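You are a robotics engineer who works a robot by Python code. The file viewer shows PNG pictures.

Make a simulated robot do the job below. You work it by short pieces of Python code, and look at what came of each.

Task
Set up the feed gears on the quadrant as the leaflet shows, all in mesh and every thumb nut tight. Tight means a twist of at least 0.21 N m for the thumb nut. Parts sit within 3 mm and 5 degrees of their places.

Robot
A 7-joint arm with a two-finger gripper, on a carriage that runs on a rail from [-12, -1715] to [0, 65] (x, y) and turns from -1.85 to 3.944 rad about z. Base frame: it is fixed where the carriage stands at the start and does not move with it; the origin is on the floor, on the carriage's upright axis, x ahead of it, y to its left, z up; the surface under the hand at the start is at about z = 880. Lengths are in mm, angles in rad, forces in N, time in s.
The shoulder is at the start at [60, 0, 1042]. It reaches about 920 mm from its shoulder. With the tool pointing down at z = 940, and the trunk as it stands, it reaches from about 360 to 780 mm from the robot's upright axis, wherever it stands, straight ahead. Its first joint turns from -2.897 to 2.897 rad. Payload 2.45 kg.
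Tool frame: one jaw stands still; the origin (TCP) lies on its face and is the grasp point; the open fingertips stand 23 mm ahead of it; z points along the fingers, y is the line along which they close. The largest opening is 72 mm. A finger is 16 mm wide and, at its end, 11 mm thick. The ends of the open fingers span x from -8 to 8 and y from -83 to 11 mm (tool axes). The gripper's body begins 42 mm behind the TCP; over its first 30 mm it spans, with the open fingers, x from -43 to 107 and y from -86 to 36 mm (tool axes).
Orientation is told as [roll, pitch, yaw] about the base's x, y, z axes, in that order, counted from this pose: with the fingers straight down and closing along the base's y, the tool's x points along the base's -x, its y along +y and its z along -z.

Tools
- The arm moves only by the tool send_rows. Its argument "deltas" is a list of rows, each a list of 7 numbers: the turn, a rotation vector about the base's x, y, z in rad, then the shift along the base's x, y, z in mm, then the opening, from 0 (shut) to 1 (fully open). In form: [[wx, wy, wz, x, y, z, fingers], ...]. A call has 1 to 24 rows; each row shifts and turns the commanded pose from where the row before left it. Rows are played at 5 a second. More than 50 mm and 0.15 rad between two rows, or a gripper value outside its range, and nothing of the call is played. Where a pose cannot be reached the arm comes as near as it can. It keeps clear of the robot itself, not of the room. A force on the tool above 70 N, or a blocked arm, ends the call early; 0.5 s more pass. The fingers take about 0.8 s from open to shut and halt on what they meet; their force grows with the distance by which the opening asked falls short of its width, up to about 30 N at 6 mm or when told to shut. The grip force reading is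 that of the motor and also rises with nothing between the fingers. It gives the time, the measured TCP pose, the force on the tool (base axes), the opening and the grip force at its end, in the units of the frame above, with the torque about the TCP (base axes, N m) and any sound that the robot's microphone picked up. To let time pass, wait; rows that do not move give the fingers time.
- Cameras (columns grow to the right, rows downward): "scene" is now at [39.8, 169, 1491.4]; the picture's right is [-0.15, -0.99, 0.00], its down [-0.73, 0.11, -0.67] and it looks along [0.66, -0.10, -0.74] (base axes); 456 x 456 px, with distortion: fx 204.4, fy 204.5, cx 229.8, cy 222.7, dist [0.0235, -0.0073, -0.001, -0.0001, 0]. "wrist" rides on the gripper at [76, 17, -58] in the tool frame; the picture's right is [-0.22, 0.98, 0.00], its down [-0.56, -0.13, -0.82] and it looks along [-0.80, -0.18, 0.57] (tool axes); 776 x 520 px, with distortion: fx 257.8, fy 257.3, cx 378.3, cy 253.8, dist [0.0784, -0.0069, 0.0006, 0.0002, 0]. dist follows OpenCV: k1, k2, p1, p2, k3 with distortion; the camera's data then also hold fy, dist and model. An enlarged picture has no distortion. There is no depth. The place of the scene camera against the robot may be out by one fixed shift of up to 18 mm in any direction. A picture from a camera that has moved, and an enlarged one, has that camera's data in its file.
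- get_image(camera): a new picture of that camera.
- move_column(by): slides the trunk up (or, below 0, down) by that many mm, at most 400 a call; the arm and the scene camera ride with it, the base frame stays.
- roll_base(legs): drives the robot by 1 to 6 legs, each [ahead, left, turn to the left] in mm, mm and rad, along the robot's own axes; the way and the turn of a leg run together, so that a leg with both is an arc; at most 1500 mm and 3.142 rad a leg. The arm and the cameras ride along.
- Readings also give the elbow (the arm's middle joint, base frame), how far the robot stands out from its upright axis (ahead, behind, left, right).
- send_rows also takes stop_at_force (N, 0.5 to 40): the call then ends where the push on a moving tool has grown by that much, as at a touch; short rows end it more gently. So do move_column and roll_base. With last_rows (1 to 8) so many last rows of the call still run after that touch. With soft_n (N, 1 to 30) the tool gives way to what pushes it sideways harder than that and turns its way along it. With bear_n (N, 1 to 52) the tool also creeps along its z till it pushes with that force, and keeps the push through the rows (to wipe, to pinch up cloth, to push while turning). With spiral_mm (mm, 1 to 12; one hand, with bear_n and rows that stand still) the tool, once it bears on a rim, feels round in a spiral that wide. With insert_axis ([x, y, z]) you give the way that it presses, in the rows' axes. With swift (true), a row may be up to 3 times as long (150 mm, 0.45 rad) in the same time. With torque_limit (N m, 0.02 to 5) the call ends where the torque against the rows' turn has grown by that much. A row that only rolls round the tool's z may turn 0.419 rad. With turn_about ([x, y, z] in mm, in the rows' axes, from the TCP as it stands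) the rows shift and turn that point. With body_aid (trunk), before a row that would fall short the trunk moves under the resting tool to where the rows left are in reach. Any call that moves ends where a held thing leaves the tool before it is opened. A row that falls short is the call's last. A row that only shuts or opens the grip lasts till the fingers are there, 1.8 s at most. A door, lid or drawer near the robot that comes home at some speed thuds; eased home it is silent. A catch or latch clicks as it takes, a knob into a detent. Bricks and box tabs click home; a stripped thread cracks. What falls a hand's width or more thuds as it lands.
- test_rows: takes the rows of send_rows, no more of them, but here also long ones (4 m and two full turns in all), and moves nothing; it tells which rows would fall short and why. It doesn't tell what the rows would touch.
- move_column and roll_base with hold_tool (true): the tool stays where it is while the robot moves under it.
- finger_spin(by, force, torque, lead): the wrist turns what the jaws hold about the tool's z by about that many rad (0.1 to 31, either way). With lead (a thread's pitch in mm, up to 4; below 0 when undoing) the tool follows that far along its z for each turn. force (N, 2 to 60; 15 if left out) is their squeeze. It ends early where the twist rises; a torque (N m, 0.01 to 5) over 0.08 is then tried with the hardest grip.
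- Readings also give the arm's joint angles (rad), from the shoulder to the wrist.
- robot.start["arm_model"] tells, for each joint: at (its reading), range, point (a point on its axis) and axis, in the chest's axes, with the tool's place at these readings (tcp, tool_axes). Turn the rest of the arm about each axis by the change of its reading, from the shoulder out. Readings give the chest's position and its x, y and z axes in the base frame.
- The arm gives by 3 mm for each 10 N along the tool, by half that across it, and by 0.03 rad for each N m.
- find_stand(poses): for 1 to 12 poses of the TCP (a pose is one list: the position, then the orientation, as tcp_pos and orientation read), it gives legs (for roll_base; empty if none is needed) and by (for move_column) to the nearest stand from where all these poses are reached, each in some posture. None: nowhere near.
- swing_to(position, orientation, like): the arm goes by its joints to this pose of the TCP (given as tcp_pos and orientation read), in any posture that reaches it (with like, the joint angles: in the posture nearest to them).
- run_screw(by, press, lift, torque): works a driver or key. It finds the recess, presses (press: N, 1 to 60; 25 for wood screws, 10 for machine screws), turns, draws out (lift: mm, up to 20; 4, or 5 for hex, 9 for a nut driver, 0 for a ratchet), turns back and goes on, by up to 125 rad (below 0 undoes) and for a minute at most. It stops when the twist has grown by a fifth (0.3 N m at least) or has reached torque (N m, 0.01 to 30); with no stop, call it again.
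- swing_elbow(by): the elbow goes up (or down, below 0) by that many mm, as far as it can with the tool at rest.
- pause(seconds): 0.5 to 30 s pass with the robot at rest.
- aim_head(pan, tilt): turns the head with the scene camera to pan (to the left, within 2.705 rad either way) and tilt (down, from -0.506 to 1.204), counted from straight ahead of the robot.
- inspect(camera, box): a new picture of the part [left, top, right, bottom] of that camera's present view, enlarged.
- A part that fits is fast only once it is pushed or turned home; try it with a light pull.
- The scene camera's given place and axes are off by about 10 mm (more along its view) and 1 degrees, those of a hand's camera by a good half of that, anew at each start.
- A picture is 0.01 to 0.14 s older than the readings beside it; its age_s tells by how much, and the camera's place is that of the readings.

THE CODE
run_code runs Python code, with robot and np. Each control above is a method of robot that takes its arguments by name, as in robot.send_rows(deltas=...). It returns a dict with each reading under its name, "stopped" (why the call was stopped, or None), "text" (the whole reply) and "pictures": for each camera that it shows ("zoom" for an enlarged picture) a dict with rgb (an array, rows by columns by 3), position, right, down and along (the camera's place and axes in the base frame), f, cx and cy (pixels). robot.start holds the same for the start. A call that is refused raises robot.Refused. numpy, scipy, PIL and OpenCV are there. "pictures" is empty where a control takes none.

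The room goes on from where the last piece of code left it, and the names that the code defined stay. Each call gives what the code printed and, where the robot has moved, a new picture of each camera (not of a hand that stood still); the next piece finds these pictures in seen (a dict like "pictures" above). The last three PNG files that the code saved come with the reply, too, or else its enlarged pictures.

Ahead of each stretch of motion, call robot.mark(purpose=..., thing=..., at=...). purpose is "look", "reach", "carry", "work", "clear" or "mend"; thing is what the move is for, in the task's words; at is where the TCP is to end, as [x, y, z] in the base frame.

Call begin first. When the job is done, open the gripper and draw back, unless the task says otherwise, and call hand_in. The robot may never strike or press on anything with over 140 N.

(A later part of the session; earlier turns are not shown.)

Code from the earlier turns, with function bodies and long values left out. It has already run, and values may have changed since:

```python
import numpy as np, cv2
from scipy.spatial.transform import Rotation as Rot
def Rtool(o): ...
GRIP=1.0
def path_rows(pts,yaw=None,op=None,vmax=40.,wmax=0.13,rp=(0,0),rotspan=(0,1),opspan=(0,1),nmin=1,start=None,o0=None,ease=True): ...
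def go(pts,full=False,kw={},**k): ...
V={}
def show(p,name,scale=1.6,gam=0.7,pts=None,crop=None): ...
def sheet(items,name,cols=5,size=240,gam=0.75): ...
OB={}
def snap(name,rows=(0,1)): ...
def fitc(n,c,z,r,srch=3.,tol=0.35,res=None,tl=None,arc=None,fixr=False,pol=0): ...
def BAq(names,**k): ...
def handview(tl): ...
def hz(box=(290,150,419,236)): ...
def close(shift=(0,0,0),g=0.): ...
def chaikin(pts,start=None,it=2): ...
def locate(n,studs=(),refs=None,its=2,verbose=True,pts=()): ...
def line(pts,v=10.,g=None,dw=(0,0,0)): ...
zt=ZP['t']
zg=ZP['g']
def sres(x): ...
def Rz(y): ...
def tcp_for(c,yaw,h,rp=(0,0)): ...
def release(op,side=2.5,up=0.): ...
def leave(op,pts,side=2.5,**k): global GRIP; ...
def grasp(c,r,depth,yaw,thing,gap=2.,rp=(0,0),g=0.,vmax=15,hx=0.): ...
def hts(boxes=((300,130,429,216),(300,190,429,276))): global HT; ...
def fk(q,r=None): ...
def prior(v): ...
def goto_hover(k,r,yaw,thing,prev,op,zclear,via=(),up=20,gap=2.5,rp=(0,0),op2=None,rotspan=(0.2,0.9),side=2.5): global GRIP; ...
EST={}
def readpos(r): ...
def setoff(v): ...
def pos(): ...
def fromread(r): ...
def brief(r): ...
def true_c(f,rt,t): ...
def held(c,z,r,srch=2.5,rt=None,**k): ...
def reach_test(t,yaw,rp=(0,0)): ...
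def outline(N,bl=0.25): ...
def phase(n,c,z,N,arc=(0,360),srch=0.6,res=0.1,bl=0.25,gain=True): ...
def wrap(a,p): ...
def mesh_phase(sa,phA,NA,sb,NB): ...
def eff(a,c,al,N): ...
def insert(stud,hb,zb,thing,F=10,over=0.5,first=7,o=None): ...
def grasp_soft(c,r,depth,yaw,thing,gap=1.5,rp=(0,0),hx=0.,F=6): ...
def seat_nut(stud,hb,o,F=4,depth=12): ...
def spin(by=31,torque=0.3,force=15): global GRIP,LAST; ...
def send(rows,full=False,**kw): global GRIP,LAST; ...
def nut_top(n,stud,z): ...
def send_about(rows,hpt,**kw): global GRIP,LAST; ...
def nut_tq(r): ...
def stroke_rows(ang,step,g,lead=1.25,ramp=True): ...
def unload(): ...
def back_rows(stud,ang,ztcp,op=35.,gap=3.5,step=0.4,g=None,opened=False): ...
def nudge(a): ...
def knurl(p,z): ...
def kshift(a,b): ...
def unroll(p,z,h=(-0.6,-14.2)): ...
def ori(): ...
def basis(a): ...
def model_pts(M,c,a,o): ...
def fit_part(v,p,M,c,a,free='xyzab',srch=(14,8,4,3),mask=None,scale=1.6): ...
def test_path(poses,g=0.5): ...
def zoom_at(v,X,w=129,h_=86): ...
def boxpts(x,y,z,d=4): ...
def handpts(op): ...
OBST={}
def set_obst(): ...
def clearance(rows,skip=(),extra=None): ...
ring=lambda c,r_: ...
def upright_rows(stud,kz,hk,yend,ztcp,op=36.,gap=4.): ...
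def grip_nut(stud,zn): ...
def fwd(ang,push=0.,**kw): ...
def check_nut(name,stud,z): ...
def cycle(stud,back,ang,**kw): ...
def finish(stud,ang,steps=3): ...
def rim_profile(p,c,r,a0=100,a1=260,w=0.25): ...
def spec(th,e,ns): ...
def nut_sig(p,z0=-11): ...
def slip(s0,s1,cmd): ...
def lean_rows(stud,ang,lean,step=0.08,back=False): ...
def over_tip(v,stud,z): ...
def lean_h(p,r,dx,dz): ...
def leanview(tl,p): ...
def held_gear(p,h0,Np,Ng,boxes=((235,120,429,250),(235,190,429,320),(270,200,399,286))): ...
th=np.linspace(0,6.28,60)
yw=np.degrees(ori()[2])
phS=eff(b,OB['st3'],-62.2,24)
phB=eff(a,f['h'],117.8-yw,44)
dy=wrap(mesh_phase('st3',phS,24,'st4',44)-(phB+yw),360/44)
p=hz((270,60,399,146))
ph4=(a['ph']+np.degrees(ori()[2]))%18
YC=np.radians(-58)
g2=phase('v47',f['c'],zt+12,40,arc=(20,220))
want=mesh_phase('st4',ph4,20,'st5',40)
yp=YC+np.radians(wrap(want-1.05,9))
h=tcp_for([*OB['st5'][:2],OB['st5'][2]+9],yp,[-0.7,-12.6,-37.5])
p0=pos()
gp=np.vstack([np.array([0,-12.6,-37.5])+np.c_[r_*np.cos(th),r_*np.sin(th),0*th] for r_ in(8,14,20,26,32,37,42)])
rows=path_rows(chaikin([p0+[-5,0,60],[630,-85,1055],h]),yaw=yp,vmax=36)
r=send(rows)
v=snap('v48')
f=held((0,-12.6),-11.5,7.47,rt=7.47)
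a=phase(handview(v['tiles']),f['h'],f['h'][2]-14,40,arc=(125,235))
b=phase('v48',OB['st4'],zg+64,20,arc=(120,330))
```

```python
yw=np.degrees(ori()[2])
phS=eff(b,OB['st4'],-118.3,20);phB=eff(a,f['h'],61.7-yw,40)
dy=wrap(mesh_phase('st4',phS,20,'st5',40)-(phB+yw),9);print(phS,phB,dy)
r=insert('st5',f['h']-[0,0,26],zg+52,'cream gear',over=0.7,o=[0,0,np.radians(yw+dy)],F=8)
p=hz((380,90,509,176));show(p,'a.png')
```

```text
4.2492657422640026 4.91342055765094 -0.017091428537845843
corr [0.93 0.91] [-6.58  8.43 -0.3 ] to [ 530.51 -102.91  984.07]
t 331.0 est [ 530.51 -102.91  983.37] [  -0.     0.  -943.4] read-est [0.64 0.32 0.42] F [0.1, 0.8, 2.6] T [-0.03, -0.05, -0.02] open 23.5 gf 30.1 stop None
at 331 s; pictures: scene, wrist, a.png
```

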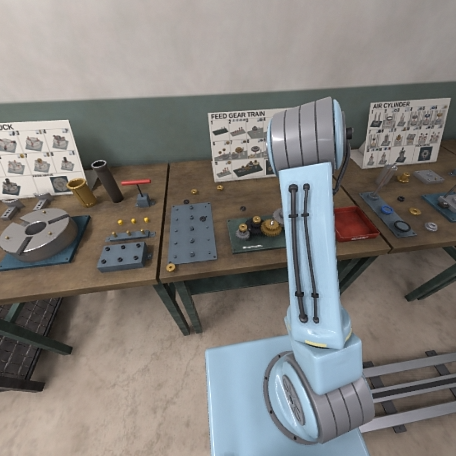

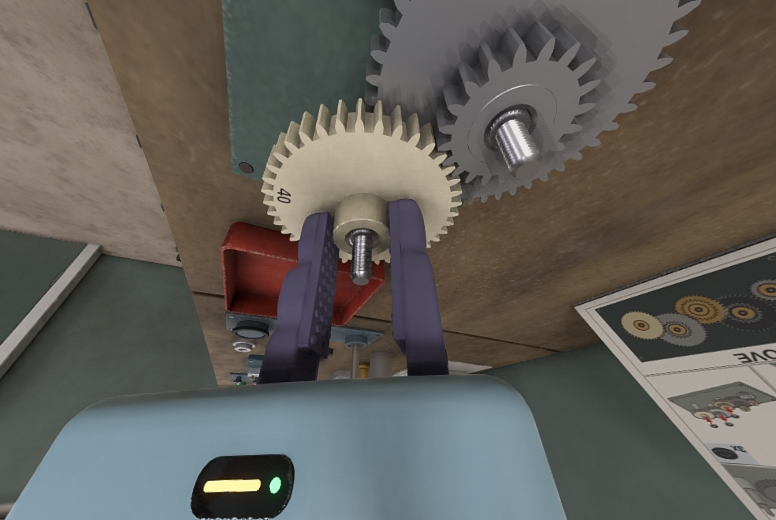

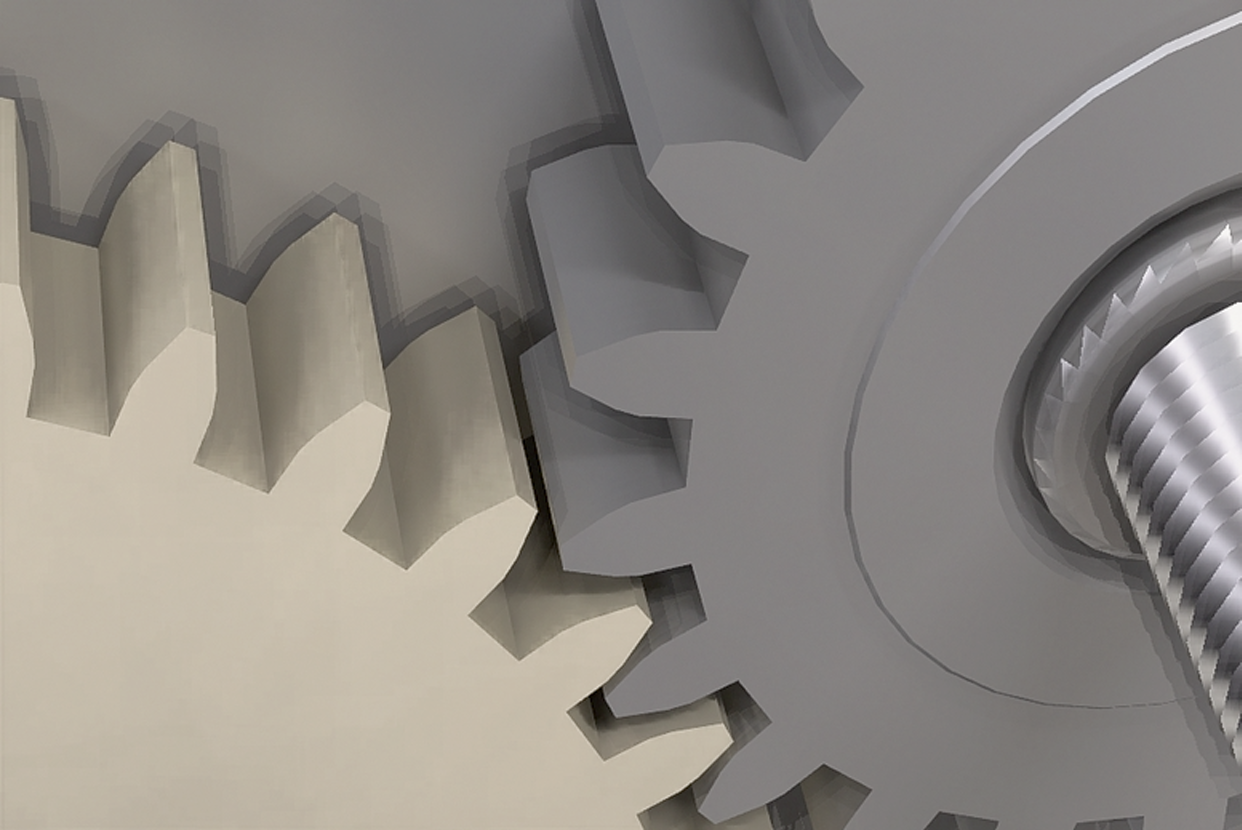

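```python
OBST.update(g5=(*OB['st5'][:2],42,zg+64),p5=(*OB['st5'][:2],12.7,zg+78))
YW=np.radians(-54)
r=goto_hover('wB',13,YW,'washer','cream gear',35,1050,via=[[660,50,1015]],up=24,gap=2)
v=snap('v49');ov=locate('v49')
f=fitc('v49',OB['wB'],OB['wB'][2],12.38,srch=2);print(f['c'],f['r'],f['share'],OB['wB'])
assert f['share']>0.6 and np.linalg.norm(f['c']-OB['wB'])<1.5
r=grasp_soft(f['c'],13,4.0,YW,'washer',gap=1.5,hx=-0.7)
assert 22<r['opening']<27
h=tcp_for([*OB['st5'][:2],OB['st5'][2]+7],YW,[-0.7,-13,-24]);p0=pos()
rows=path_rows(chaikin([p0+[0,0,60],[600,-80,1040],h]),yaw=YW,vmax=36);clearance(rows)
robot.mark(purpose='carry',thing='washer',at=h.tolist())
r=send(rows);assert not r['stopped']
v=snap('v50');ov=locate('v50',studs=('st4',))
hts();f=held((0,-13),-19,12.35,rt=12.35);f2=held(f['h'],f['h'][2],4.77,srch=0.6)
sheet([('top',f['ov']),('hole',f2['ov'])],'b.png',cols=2,size=400)
```

```text
t 332.0 est [ 532.53 -101.44  983.37] [  -0.     0.  -943.4] read-est [ 1.38  0.42 -0.51] F [0.3, 0.6, 0.6] T [-0.03, 0.05, 0.01] open 34.9 gf 0.1 stop None
t 334.4 est [685.14  84.12 932.87] [   0.     0.  -942.5] read-est [ 1.64 -0.21  1.05] F [-0.1, 0.0, 0.4] T [0.05, 0.0, -0.01] open 34.9 gf 0.1 stop None
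v49 matches 259 med 0.1 pts [] sd [0.07 0.12 0.13] 
  tool [685.18  84.76 934.34] [  -2.9   -0.9 -942.8] d [-0.56  0.32 -0.93] fk [-0.72 -0.51 -1.65] rot [-2.27  1.13 -0.92]
[673.29  75.42 885.87] 12.375155317887856 0.75 [673.    75.3  885.87]
t 336.0 est [684.38  82.61 904.87] [   0.     0.  -942.5] read-est [-0.06 -0.22 -0.93] F [0.1, 0.1, 0.8] T [0.01, -0.02, -0.01] open 34.9 gf 0.0 stop None
t 336.8 est [684.38  82.61 904.87] [   0.     0.  -942.5] read-est [-0.04 -0.85 -0.98] F [-0.3, 0.1, -0.2] T [-0.03, 0.02, -0.02] open 24.3 gf 29.7 stop None
   ! mean force: [-0.1, 0.3, -0.15]
[(('fix', 'bench'), 9.1), (('mov', 'bench'), 9.1), (('mov', 'st5'), 10.2), (('fix', 'st5'), 12.0), (('mov', 'st5h'), 28.2), (('fix', 'st5h'), 28.4), (('mov', 'p5'), 28.6)]
t 339.6 est [ 531.04 -102.67 1023.95] [   0.     0.  -942.5] read-est [-1.59  0.54 -1.86] F [-0.4, 0.4, 0.2] T [0.05, 0.0, -0.02] open 24.3 gf 30.0 stop None
  st4 [0.09 0.15 0.  ] 0.92
v50 matches 686 med 0.09 pts [[0.04, 0.06]] sd [0.04 0.06 0.07] 
  tool [ 530.66 -103.65 1022.61] [  -1.     0.1 -943.6] d [ 1.22 -0.93 -0.36] fk [ 0.87 -1.47 -0.22] rot [ 0.31 -1.14  0.15]
held [ -0.02 -13.2  -19.  ] 12.545 0.7 -> [ -1.27 -12.81 -17.86]
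held [ -1.24 -12.79 -17.86] 4.779 0.82 -> [ -1.24 -12.79 -17.86]
at 340 s; pictures: scene, wrist, b.png
```

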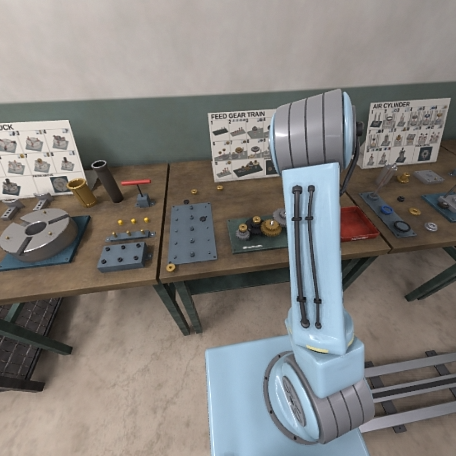

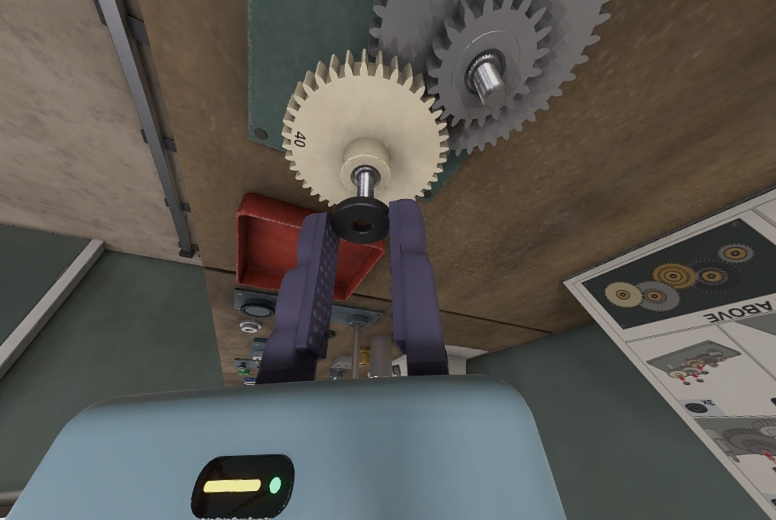

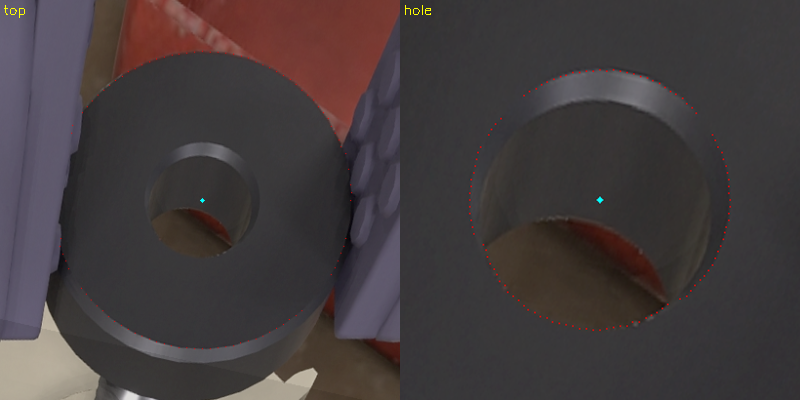

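```python
print(f, YW, pos(), ori(), EST, GRIP)
print(OB)
```

```text
{'c': array([ -0.02, -13.2 , -19.  ]), 'r': np.float64(12.545365708853918), 'med': np.float64(0.026874575305338072), 'share': np.float64(0.7), 'ov': array([[[ 73,  68,  88],
        [ 73,  68,  88],
        [ 73,  67,  88],
        ...,
        [ 92,  37,  31],
        [ 91,  36,  30],
        [ 91,  36,  31]],

       [[ 73,  68,  88],
        [ 73,  68,  88],
        [ 73,  67,  88],
        ...,
        [ 93,  36,  31],
        [ 91,  35,  30],
        [ 91,  37,  31]],

       [[ 73,  68,  88],
        [ 73,  68,  88],
        [ 73,  68,  89],
        ...,
        [ 92,  36,  31],
        [ 91,  36,  31],
        [ 91,  36,  30]],

       ...,

       [[158, 149, 129],
        [158, 149, 129],
        [158, 148, 128],
        ...,
        [ 55,  44,  31],
        [ 56,  43,  32],
        [ 55,  42,  32]],

       [[157, 148, 129],
        [157, 148, 128],
        [157, 147, 127],
        ...,
        [ 55,  44,  31],
        [ 55,  42,  32],
        [ 55,  42,  32]],

       [[157, 147, 128],
        [157, 147, 128],
        [155, 146, 127],
        ...,
        [ 56,  44,  32],
        [ 55,  43,  32],
        [ 55,  43,  32]]], shape=(410, 410, 3), dtype=uint8), 'sc': np.float64(3.0923329299177285), 'h': array([ -1.27, -12.81, -17.86])} -0.9424777960769379 [ 530.66 -103.65 1022.61] [-0.    0.   -0.94] {'t': array([ 530.66, -103.65, 1022.61]), 'R': array([[-0.59,  0.81, -0.  ],
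       [ 0.81,  0.59, -0.  ],
       [ 0.  , -0.  , -1.  ]]), 'off': array([ 1.22, -0.93, -0.36]), 'roff': array([[ 1., -0., -0.],
       [ 0.,  1., -0.],
       [ 0.,  0.,  1.]])} 0.0
{'st1': array([513.55, 108.98, 950.55]), 'st2': array([543.37,  52.38, 950.65]), 'st3': array([516.87,   3.05, 964.67]), 'st4': array([548.51, -57.09, 978.72]), 'st5': array([ 520.11, -109.75,  992.95]), 'S1': array([649.4 , 140.4 , 890.87]), 'M': array([628.1 ,  77.45, 904.87]), 'wB': array([673.  ,  75.3 , 885.87]), 'wQ': array([500.4 , -25.4 , 899.85]), 'wBlue': array([632.  , 249.7 , 891.87]), 'wL': array([754.  , 317.  , 885.87]), 'nA': array([642.05,  -0.15, 896.87]), 'nR': array([ 624.05, -138.42,  896.87]), 'nB': array([818.72, 159.19, 896.87]), 'nC': array([808.7 , 279.35, 896.87]), 'cream': array([763.11,   1.99, 906.87]), 'grey': array([728.19, 163.61, 906.87]), 'black': array([ 723.08, -261.03,  906.87]), 'blueplate': array([719.76, 219.52, 890.53]), 'screw': array([598.24, 147.21, 898.22]), 'XL': array([512.9, 177.3, 932.8]), 'small': array([ 723.78, -124.23,  906.87]), 'brass': array([ 845.06, -315.07,  906.87]), 'S2': array([488.3 , 250.72, 896.87]), 'L': array([485.34, 321.15, 924.87]), 'wF': array([430.38, 179.38, 885.87]), 'nF': array([422.32, 367.52, 896.87])}
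at 340 s; pictures: none, as the robot has not moved
```

```python
r=insert('st5',f['h']-[0,0,5],zg+78.4,'washer',F=5,over=0.2,first=5,o=[0,0,YW])
snap('v51');print(pos())
```

```text
corr [0.56 0.41] [ 0.52 -0.92  1.15] to [ 531.23 -103.25  996.11]
t 341.0 est [ 531.23 -103.25  995.91] [   0.     0.  -942.5] read-est [1.46 0.08 0.87] F [0.6, -0.5, -0.6] T [-0.04, 0.02, 0.03] open 24.3 gf 30.0 stop None
[ 531.23 -103.25  995.91]
at 341 s; pictures: scene, wrist, 849_zoom.png, 850_zoom.png, 851_zoom.png
```

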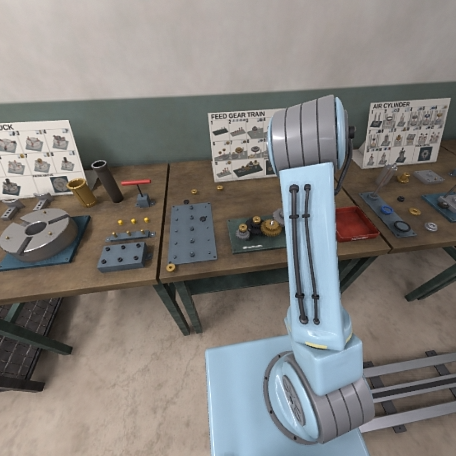

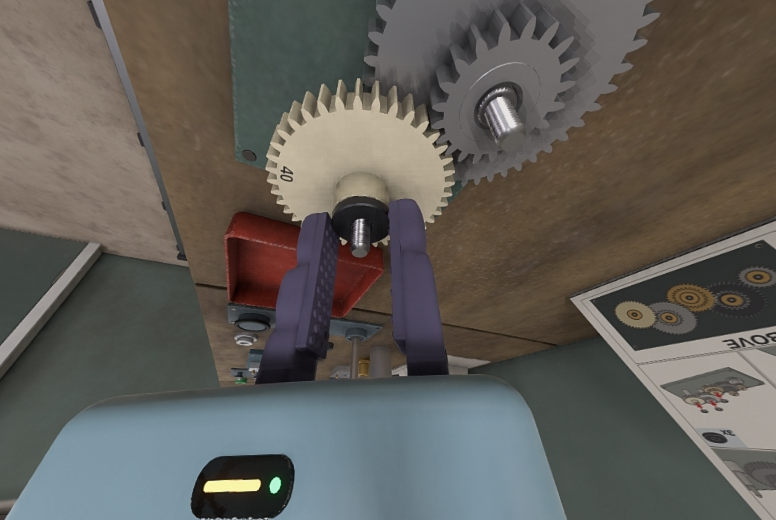

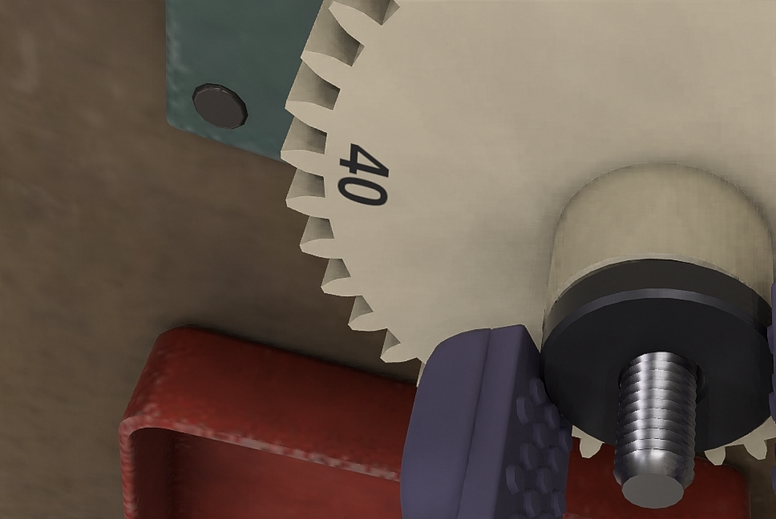

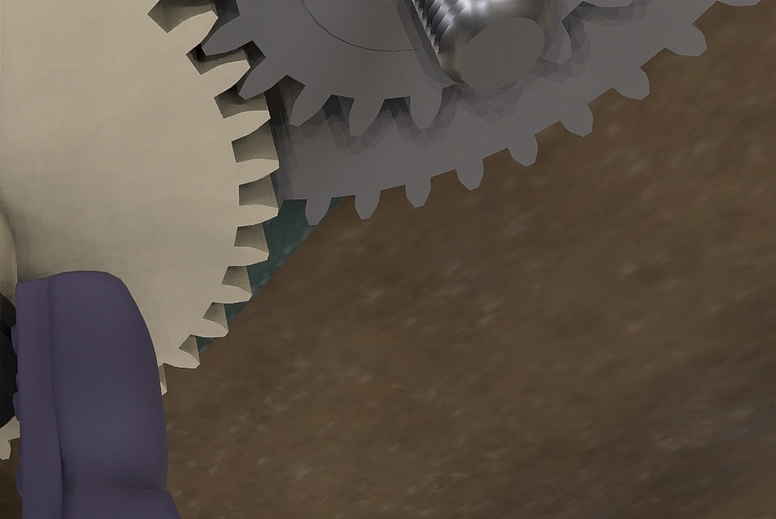

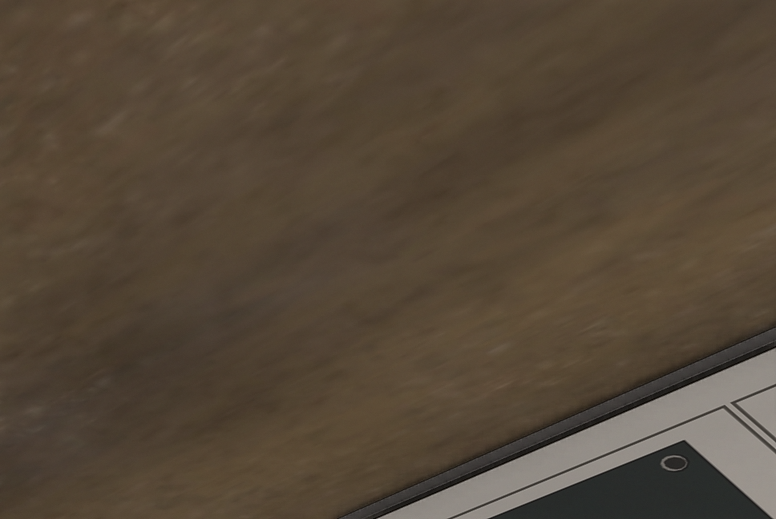

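```python
print(OBST)
h=tcp_for(OB['wBlue']+[0,0,20],YW,[0,-13-2.5,-23]);print(h)
print(test_path([(np.r_[pos()[:2],1050],[0,0,YW]),(np.array([600,120,1020]),[0,0,YW]),(h,[0,0,YW])]))
```

```text
{'st1': (np.float64(513.5526999975964), np.float64(108.97514694374834), 4.5, np.float64(950.5480038780961)), 'st1s': (np.float64(513.5526999975964), np.float64(108.97514694374834), 11, np.float64(904.8470077956974)), 'st1h': (np.float64(513.5526999975964), np.float64(108.97514694374834), 6, np.float64(931.5480038780961)), 'st2': (np.float64(543.3666313685402), np.float64(52.3804784179312), 4.5, np.float64(950.6509278553925)), 'st2s': (np.float64(543.3666313685402), np.float64(52.3804784179312), 11, np.float64(904.8470077956974)), 'st2h': (np.float64(543.3666313685402), np.float64(52.3804784179312), 6, np.float64(931.6509278553925)), 'st3': (np.float64(516.8650385372827), np.float64(3.045716582667843), 4.5, np.float64(964.6703562844997)), 'st3s': (np.float64(516.8650385372827), np.float64(3.045716582667843), 11, np.float64(918.8470077956974)), 'st3h': (np.float64(516.8650385372827), np.float64(3.045716582667843), 6, np.float64(945.6703562844997)), 'st4': (np.float64(548.5141370384782), np.float64(-57.09337371369078), 4.5, np.float64(978.7223877914722)), 'st4s': (np.float64(548.5141370384782), np.float64(-57.09337371369078), 11, np.float64(932.8470077956974)), 'st4h': (np.float64(548.5141370384782), np.float64(-57.09337371369078), 6, np.float64(959.7223877914722)), 'st5': (np.float64(520.11385466904), np.float64(-109.74620602773129), 4.5, np.float64(992.9456462367662)), 'st5s': (np.float64(520.11385466904), np.float64(-109.74620602773129), 11, np.float64(946.8470077956974)), 'st5h': (np.float64(520.11385466904), np.float64(-109.74620602773129), 6, np.float64(973.9456462367662)),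 'g1': (np.float64(513.5526999975964), np.float64(108.97514694374834), 26, np.float64(916.8470077956974)), 'n1': (np.float64(513.5526999975964), np.float64(108.97514694374834), 14.2, 952.5), 'g2': (np.float64(543.3666313685402), np.float64(52.3804784179312), 42, np.float64(916.8470077956974)), 'p2': (np.float64(543.3666313685402), np.float64(52.3804784179312), 22, np.float64(930.8470077956974)), 'w2': (np.float64(543.3666313685402), np.float64(52.3804784179312), 13, 936.5), 'nB': (np.float64(818.7204732007915), np.float64(159.1904467068161), 14, np.float64(896.8736058187897)), 'nC': (np.float64(808.7042622254637), np.float64(279.3492310235574), 14, np.float64(896.8736058187897)), 'n2': (np.float64(543.3666313685402), np.float64(52.3804784179312), 14.2, 952.5), 'g3': (np.float64(516.8650385372827), np.float64(3.045716582667843), 38, np.float64(930.8470077956974)), 'p3': (np.float64(516.8650385372827), np.float64(3.045716582667843), 26, np.float64(944.8470077956974)), 'g4': (np.float64(548.5141370384782), np.float64(-57.09337371369078), 46, np.float64(944.8470077956974)), 'p4': (np.float64(548.5141370384782), np.float64(-57.09337371369078), 22, np.float64(958.8470077956974)), 'g5': (np.float64(520.11385466904), np.float64(-109.74620602773129), 42, np.float64(958.8470077956974)), 'p5': (np.float64(520.11385466904), np.float64(-109.74620602773129), 12.7, np.float64(972.8470077956974))}
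[644.54 258.81 934.87]
(3, 'every row is in reach')
at 341 s; pictures: scene, wrist
```

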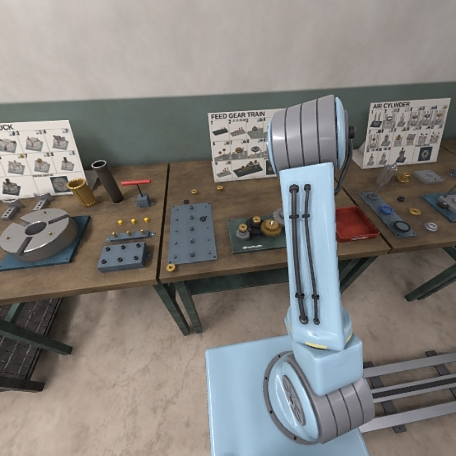

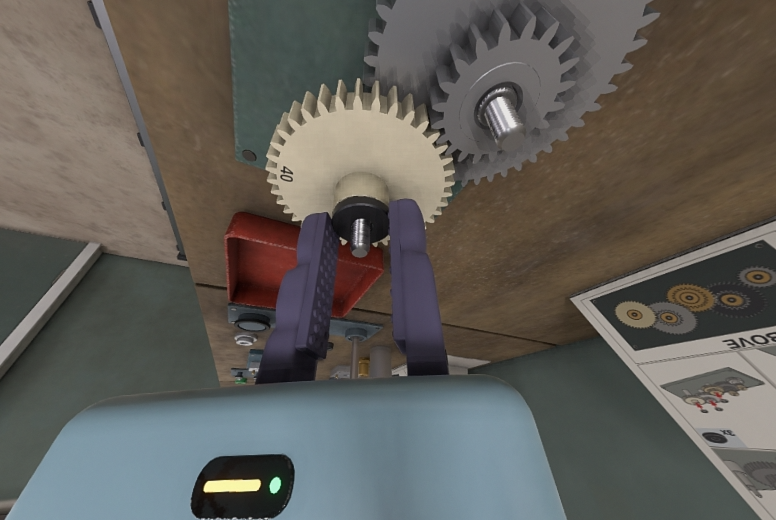

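```python
p=robot.inspect(camera='scene',box=[155,180,255,280])
p=robot.inspect(camera='scene',box=[180,195,230,245])
```

```text
at 341 s; pictures: 855_zoom.png, 856_zoom.png
```

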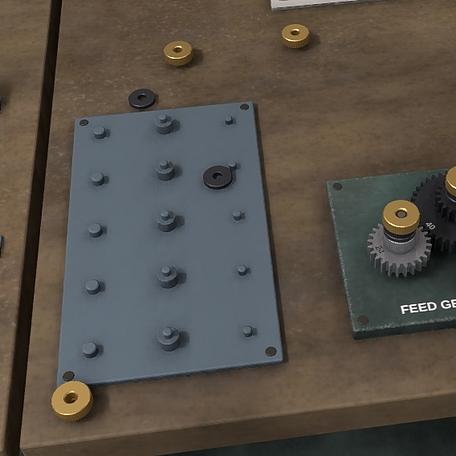

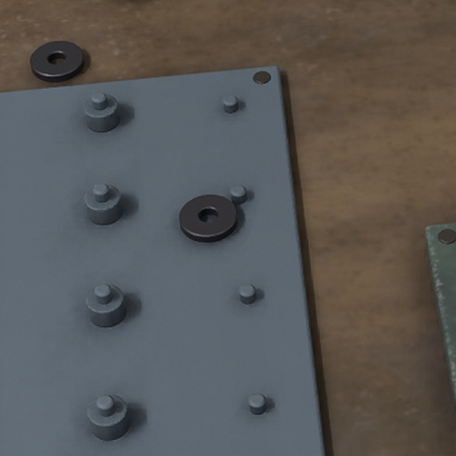

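```python
r=goto_hover('wBlue',13,YW,'washer','washer',32,1050,via=[[600,110,1030],[644,258,975]],up=20,gap=2.5)
snap('v52');
fw=fitc(V['v52'],OB['wBlue'][:2],OB['wBlue'][2],12.38,srch=5);print(fw['c'],fw['r'],fw['share'])
from PIL import Image
Image.fromarray(fw['ov']).save('ov.png')
```

```text
t 342.0 est [ 533.25 -101.78  995.91] [   0.     0.  -942.5] read-est [ 0.53 -0.16  0.9 ] F [0.7, 0.3, 1.3] T [0.0, -0.02, -0.03] open 32.5 gf 0.0 stop None
t 345.0 est [644.54 258.81 934.87] [   0.     0.  -942.5] read-est [ 0.77 -0.15  0.89] F [0.4, -0.2, -0.5] T [0.02, -0.01, 0.01] open 32.5 gf 0.0 stop None
[633.04 248.76 891.87] 12.39853260397178 0.65
at 345 s; pictures: scene, wrist, ov.png
```

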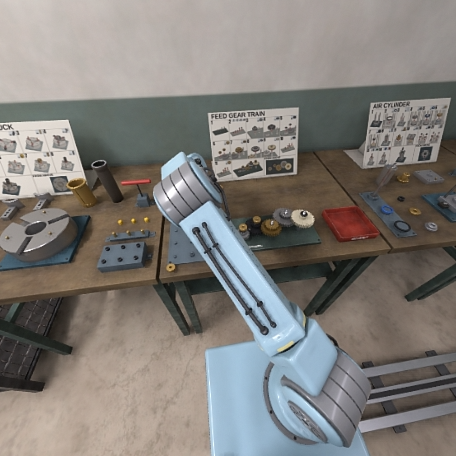

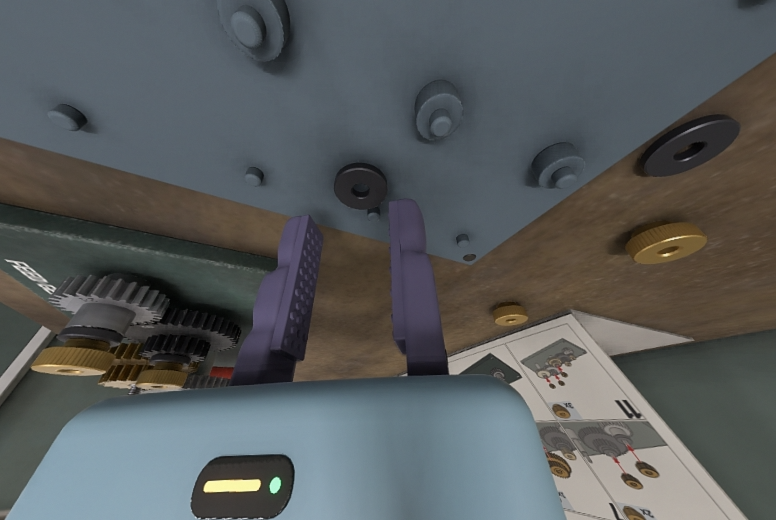

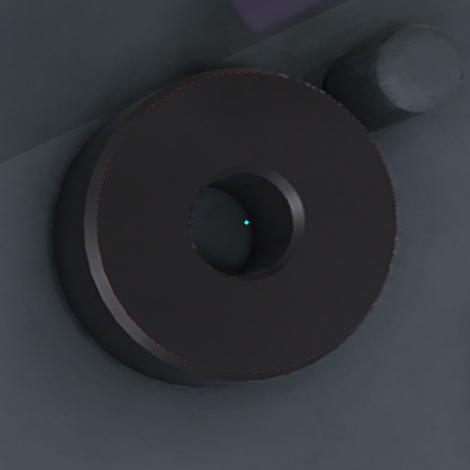

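```python
OB['wBlue']=fw['c'].copy()
ims=[]
for k,rr in (('wL',12.38),('nC',13.39),('nB',13.39)):
    try:
        pz=zoom_at(V['v52'],OB[k])
        g=fitc(dict(V['v52'],tiles=[pz]),OB[k][:2],OB[k][2],rr,srch=5);print(k,g['c'],g['r'],g['share']);ims.append(g['ov'])
    except Exception as e: print(k,'err',e)
r=grasp_soft(OB['wBlue'],13,3.8,YW,'washer',gap=1.5,hx=-0.7)
hts();f=held((0,-13),-19,12.35,rt=12.35)
Image.fromarray(f['ov']).save('ov.png')
```

```text
wL [755.74 316.43 885.87] 12.458405451678093 0.7166666666666667
nC [810.96 278.32 896.87] 13.498744232900338 0.8166666666666667
nB [821.21 157.28 896.87] 13.530086017015392 0.6166666666666667
t 346.4 est [644.13 255.96 911.07] [   0.     0.  -942.5] read-est [ 0.03 -0.28  0.69] F [0.7, -0.3, 0.3] T [0.02, 0.01, -0.04] open 32.5 gf 0.1 stop None
t 347.2 est [644.13 255.96 911.07] [   0.     0.  -942.5] read-est [ 0.08 -0.23  0.61] F [-0.3, 1.0, -0.6] T [-0.01, 0.0, 0.01] open 24.7 gf 30.0 stop None
   ! mean force: [0.13, 0.24, -0.02]
held [ -2.01 -12.61 -19.  ] 12.217 0.75 -> [ -1.15 -12.87 -19.8 ]
at 347 s; pictures: scene, wrist, ov.png
```

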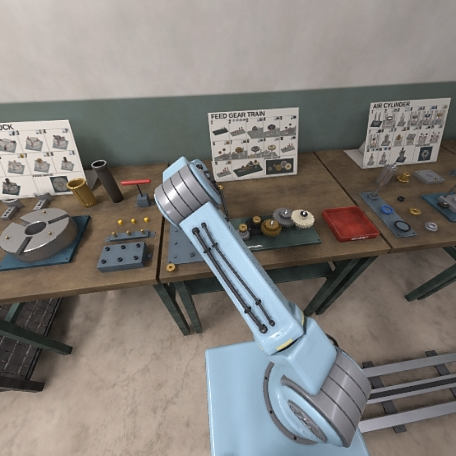

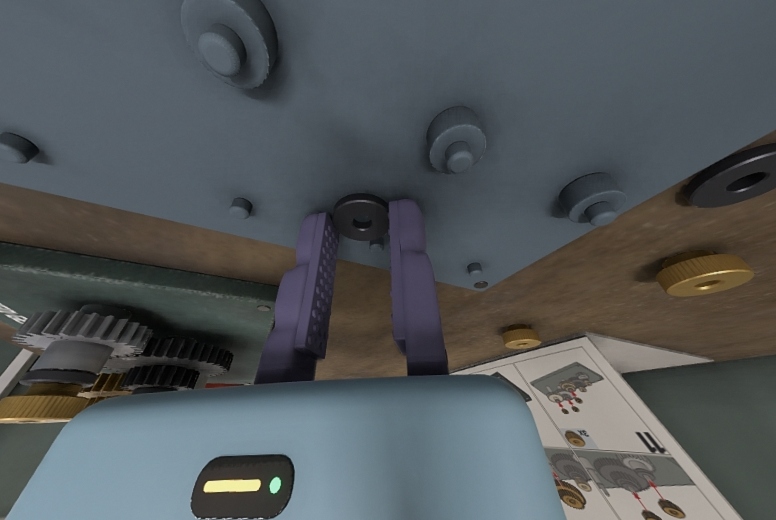

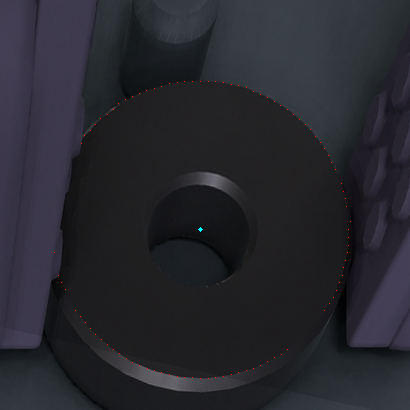

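```python
p=robot.inspect(camera='wrist',box=[300,170,429,256])
```

```text
at 347 s; pictures: 877_zoom.png
```

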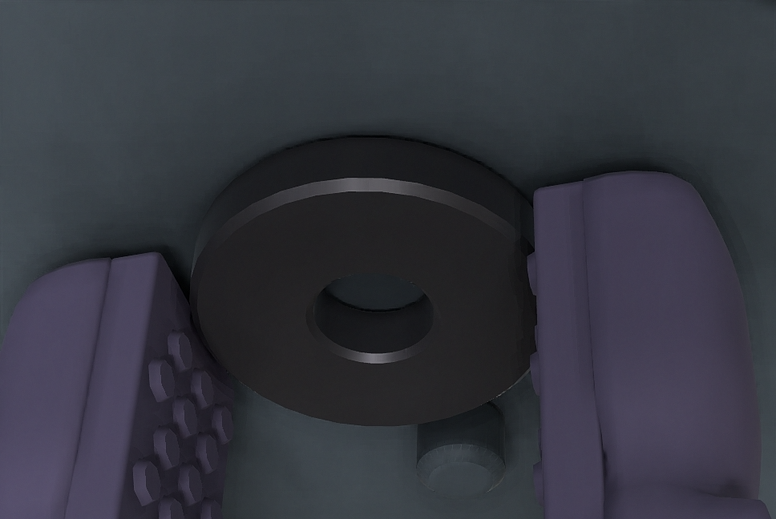

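```python
hb=f['h']-[0,0,5]
hov=tcp_for(OB['st4']+[0,0,7],YW,hb)
robot.mark(purpose='carry',thing='washer',at=hov.tolist())
r=go([pos()+[0,0,12]],vmax=8)
hts();f2=held((-1,-13),-19.8,12.35,rt=12.35)
print(hov)
rows=path_rows(chaikin([[pos()[0],pos()[1],965],[610,120,1020],[hov[0]+3,hov[1]+20,1022],hov]),vmax=34)
clearance(rows)
```

```text
t 348.0 est [644.13 255.96 923.07] [   0.     0.  -942.5] read-est [ 0.21 -0.66  0.6 ] F [0.2, -0.4, -0.3] T [0.0, -0.01, 0.01] open 24.7 gf 30.0 stop None
held [ -1.15 -12.88 -19.8 ] 12.349 0.72 -> [ -1.14 -12.88 -19.8 ]
[ 559.61  -50.46 1010.52]
[(('mov', 'st4'), 12.5), (('fix', 'st4'), 12.5), (('mov', 'p5'), 25.8), (('fix', 'bench'), 27.0), (('mov', 'bench'), 27.0), (('mov', 'st5'), 27.4), (('mov', 'st4h'), 29.1)]
at 348 s; pictures: scene, wrist, 879_zoom.png, 880_zoom.png
```

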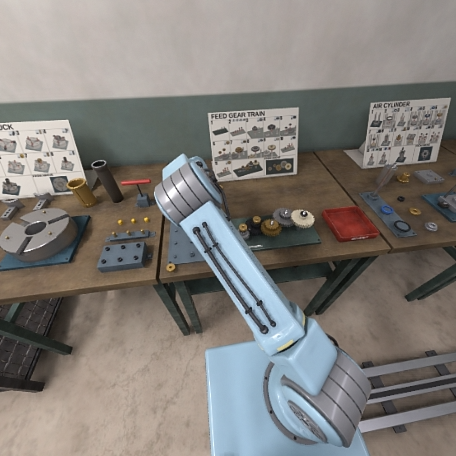

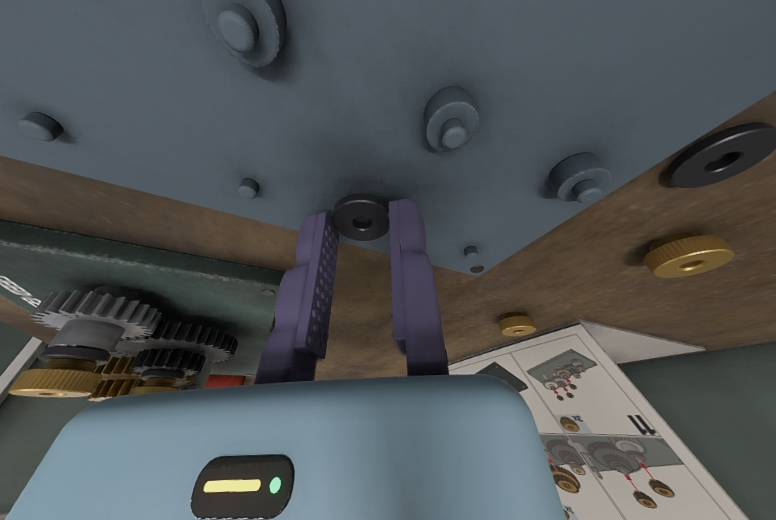

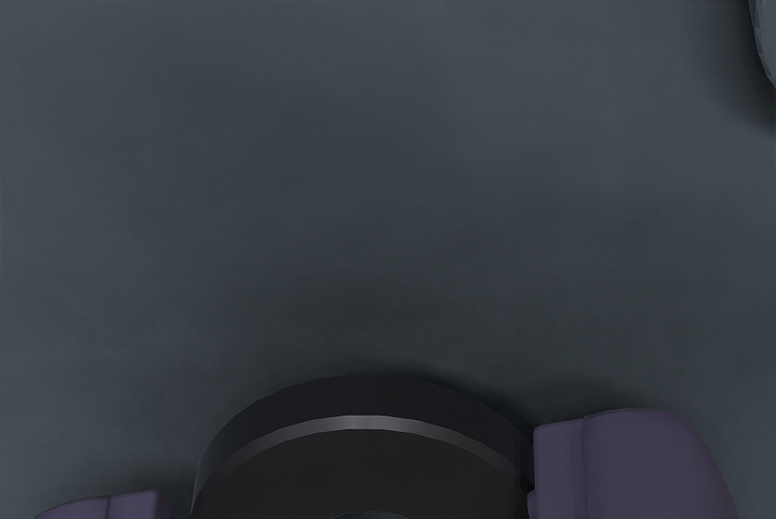

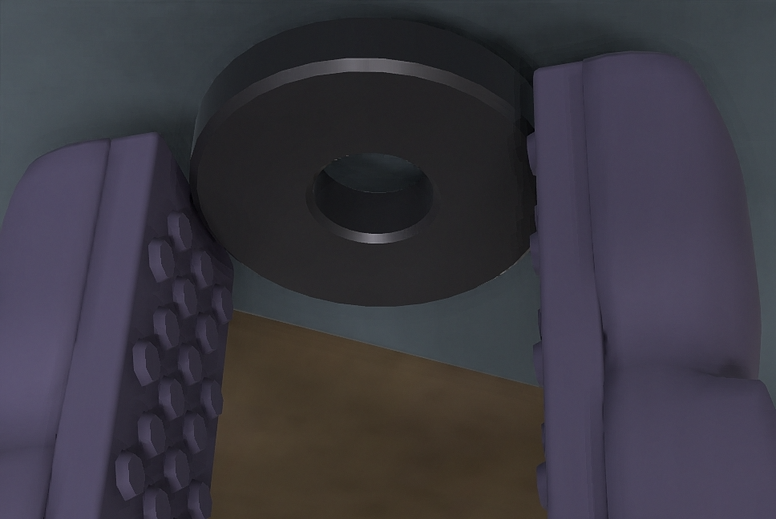

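```python
r=send(rows)
snap('v53');ov=locate('v53')
hts();f=held((-1,-13),-19.8,12.35,rt=12.35)
Image.fromarray(f['ov']).save('ov.png')
```

```text
t 351.3 est [ 559.61  -50.46 1010.52] [   0.     0.  -942.5] read-est [1.32 0.02 0.39] F [0.3, -0.6, -1.3] T [-0.04, -0.01, 0.0] open 24.7 gf 29.8 stop None
v53 matches 569 med 0.1 pts [] sd [0.04 0.07 0.05] 
  tool [ 560.14  -49.35 1010.95] [  -1.     0.3 -943.1] d [ 0.73  0.02 -0.14] fk [ 0.56 -0.25  0.1 ] rot [-0.38  0.24 -0.8 ]
held [ -1.12 -12.88 -19.8 ] 12.357 0.74 -> [ -1.16 -12.86 -19.76]
at 351 s; pictures: scene, wrist, ov.png
```

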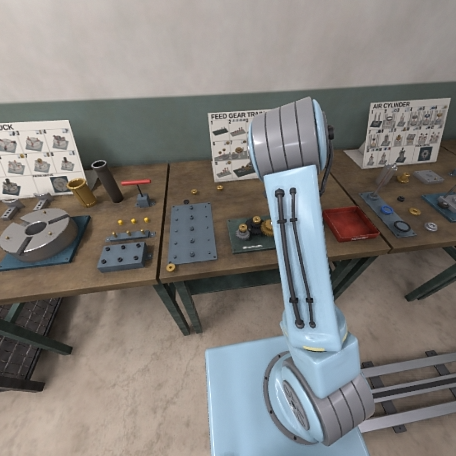

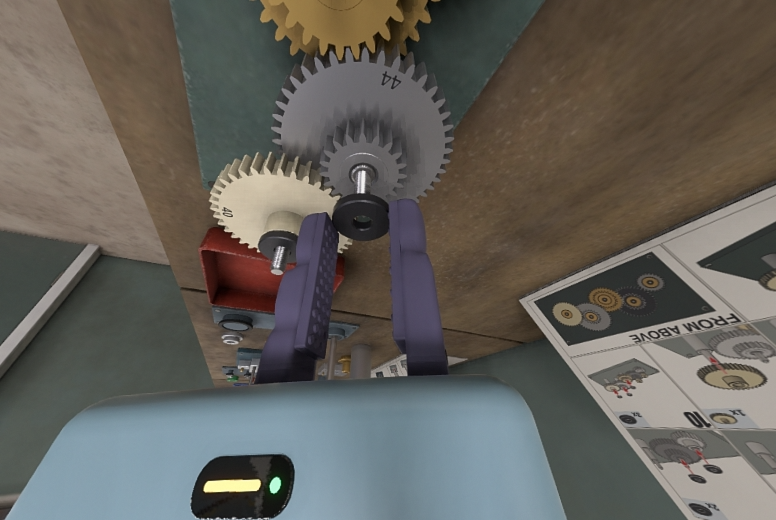

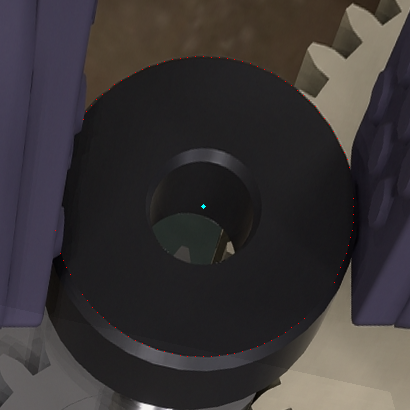

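```python
print(pos())
r=insert('st4',f['h']-[0,0,5],zg+64.4,'washer',F=5,over=0.2,first=5,o=[0,0,YW])
p=robot.inspect(camera='wrist',box=[300,170,429,256])
OB['wL'][:2]=[755.0,316.7]
OBST['w5']=(*OB['st5'][:2],13,978.8);OBST['w4']=(*OB['st4'][:2],13,964.6)
for yw,pt in ((20,-6),(20,-9),(20,-12),(10,-9),(0,-9)):
    o=[0,np.radians(pt),np.radians(yw)]
    hh=lean_h(o[1],13,7.5,4.2)
    e=tcp_for(OB['wL'],o[2],hh,o[:2])
    print(yw,pt,hh,e,test_path([(np.r_[pos()[:2],1040],[0,0,YW]),(e+[-10,0,60],o),(e+[0,0,20],o),(e,o)]))
```

```text
[ 560.14  -49.35 1010.95]
corr [-0.54 -1.12] [ 0.3  -0.98  0.65] to [559.6  -50.47 984.01]
t 352.7 est [559.6  -50.47 983.81] [   0.     0.  -942.5] read-est [0.18 0.07 1.27] F [1.0, -0.3, 1.7] T [-0.02, -0.02, -0.01] open 24.7 gf 30.0 stop None
20 -6 [ -1.1  -13.   -18.91] [749.73 328.61 904.79] (5, 'every row is in reach')
20 -9 [ -0.94 -13.   -19.32] [748.58 328.2  905.1 ] (5, 'every row is in reach')
20 -12 [ -0.79 -13.   -19.75] [747.42 327.78 905.35] (5, 'every row is in reach')
10 -9 [ -0.94 -13.   -19.32] [750.68 329.14 905.1 ] (5, 'every row is in reach')
0 -9 [ -0.94 -13.   -19.32] [752.9 329.7 905.1] (5, 'every row is in reach')
at 353 s; pictures: scene, wrist, 896_zoom.png
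```

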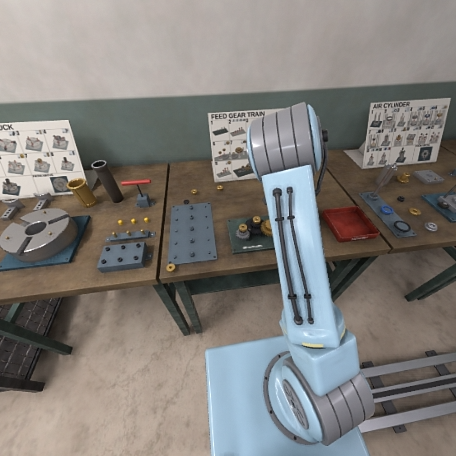

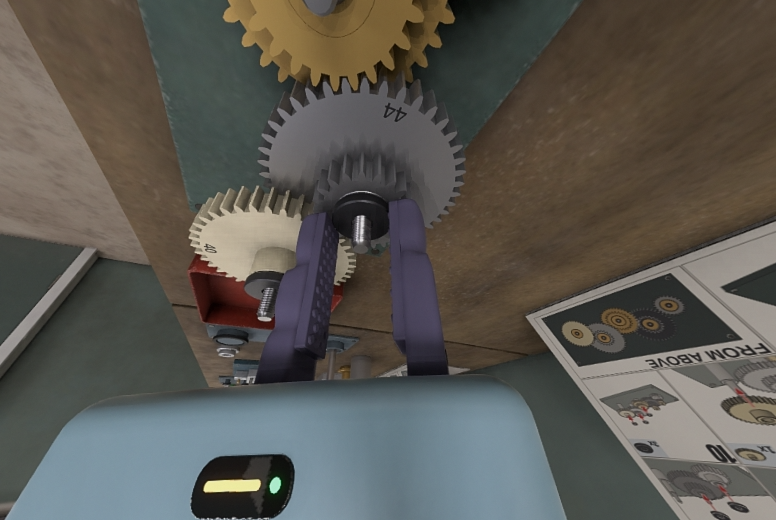

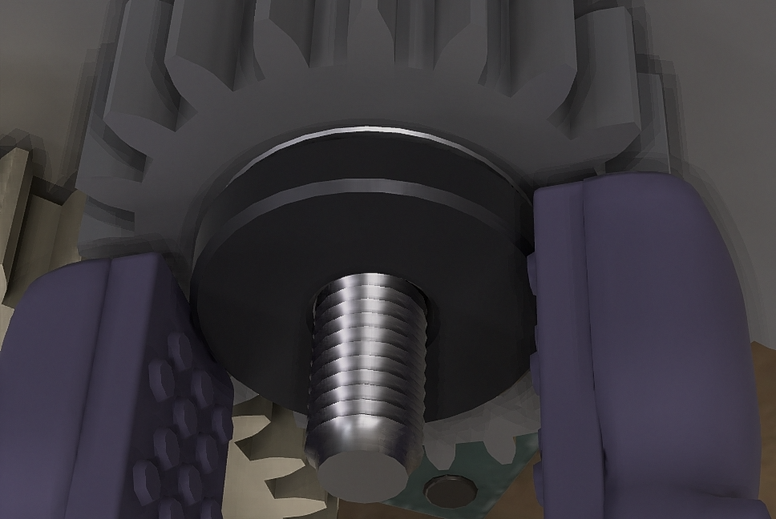

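```python
YL=np.radians(15);PL=np.radians(-8)
hh=lean_h(PL,13,6.5,4.3);print(hh)
hov=tcp_for(OB['wL']+[0,0,20],YL,hh-[0,2.5,0],(0,PL));print(hov)
robot.mark(purpose='clear',thing='washer',at=(pos()+Rtool(ori())[:,1]*2.5).tolist())
release(32,2.5)
p0=pos()
rows=path_rows(chaikin([[p0[0],p0[1],1035],[620,80,1025],[hov[0]-12,hov[1]-10,965],hov]),yaw=YL,rp=(0,PL),rotspan=(0.2,0.85),vmax=45,wmax=0.145)
clearance(rows)
robot.mark(purpose='reach',thing='washer',at=hov.tolist())
r=send(rows)
snap('v54');
fw=fitc(V['v54'],OB['wL'][:2],OB['wL'][2],12.38,srch=5);print(fw['c'],fw['r'],fw['share'])
Image.fromarray(fw['ov']).save('ov.png')
```

```text
[ -1.96 -13.   -18.95]
[750.32 331.49 924.91]
t 353.8 est [561.63 -49.01 983.81] [   0.     0.  -942.5] read-est [ 0.64 -0.54  0.62] F [-1.1, -0.1, -0.1] T [0.02, 0.0, -0.02] open 31.7 gf 0.1 stop None
[(('fix', 'w4'), 5.1), (('mov', 'w4'), 6.5), (('fix', 'p4'), 10.3), (('mov', 'p4'), 10.3), (('mov', 'g5'), 10.3), (('fix', 'st4'), 10.9), (('mov', 'st4'), 13.1)]
t 357.6 est [750.32 331.49 924.91] [   0.  -139.6  261.8] read-est [-0.01 -0.37  1.49] F [0.2, 0.2, -1.0] T [-0.01, 0.0, -0.02] open 31.7 gf 0.2 stop None
[754.49 316.64 885.87] 12.234632544570369 0.85
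at 358 s; pictures: scene, wrist, ov.png
```

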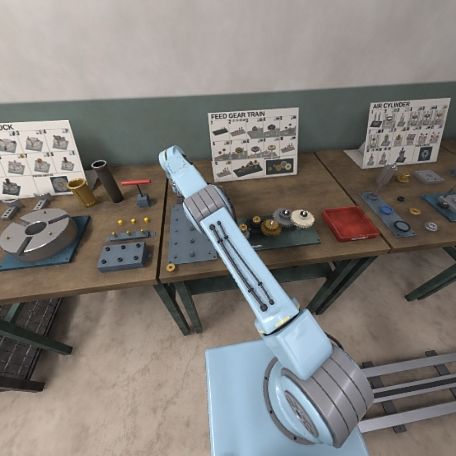

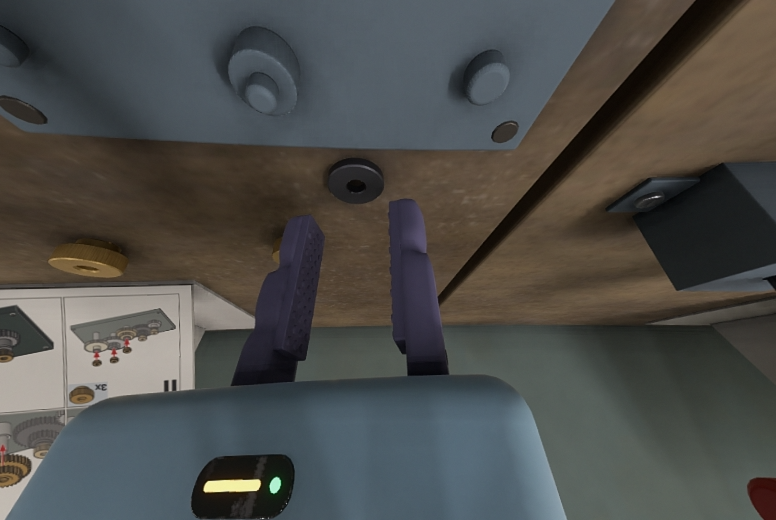

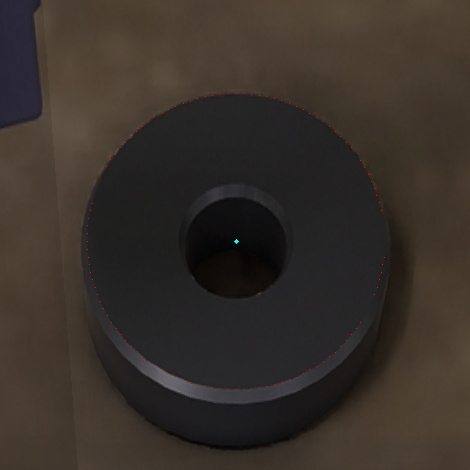

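```python
c=true_c(fw,12.37,V['v54']['t']);print(c)
o=[0,PL,YL]
e=tcp_for(c,YL,hh-[0,0.2,0],(0,PL));m=tcp_for(c,YL,hh-[0,1.5,0],(0,PL));print(e)
robot.mark(purpose='reach',thing='washer',at=e.tolist())
r=send(line([[m[0],m[1],pos()[2]-7],m+[0,0,2.5],e],v=10),stop_at_force=5)
if not r['stopped']:
    pz=hz((300,170,429,256))
    g=fitc(leanview([pz],PL),(0,-13),-19,12.35,srch=4);print(g['c'],g['r'],g['share'])
    lv=leanview([pz],PL);cl=true_c(g,12.36,lv['t']);print('in H',Rot.from_euler('y',-PL).as_matrix()@cl,'want',hh)
```

```text
[755.5  316.6  884.97]
[751.42 329.17 904.01]
t 358.9 est [751.42 329.17 904.01] [   0.  -139.6  261.8] read-est [ 0.27 -0.29  0.02] F [-0.1, -0.4, 0.2] T [-0.03, 0.04, -0.02] open 31.7 gf 0.1 stop None
[  1.21 -13.81 -19.  ] 12.458484805737072 0.8333333333333334
in H [ -2.08 -13.6  -18.41] want [ -1.96 -13.   -18.95]
at 359 s; pictures: scene, wrist, 916_zoom.png
```

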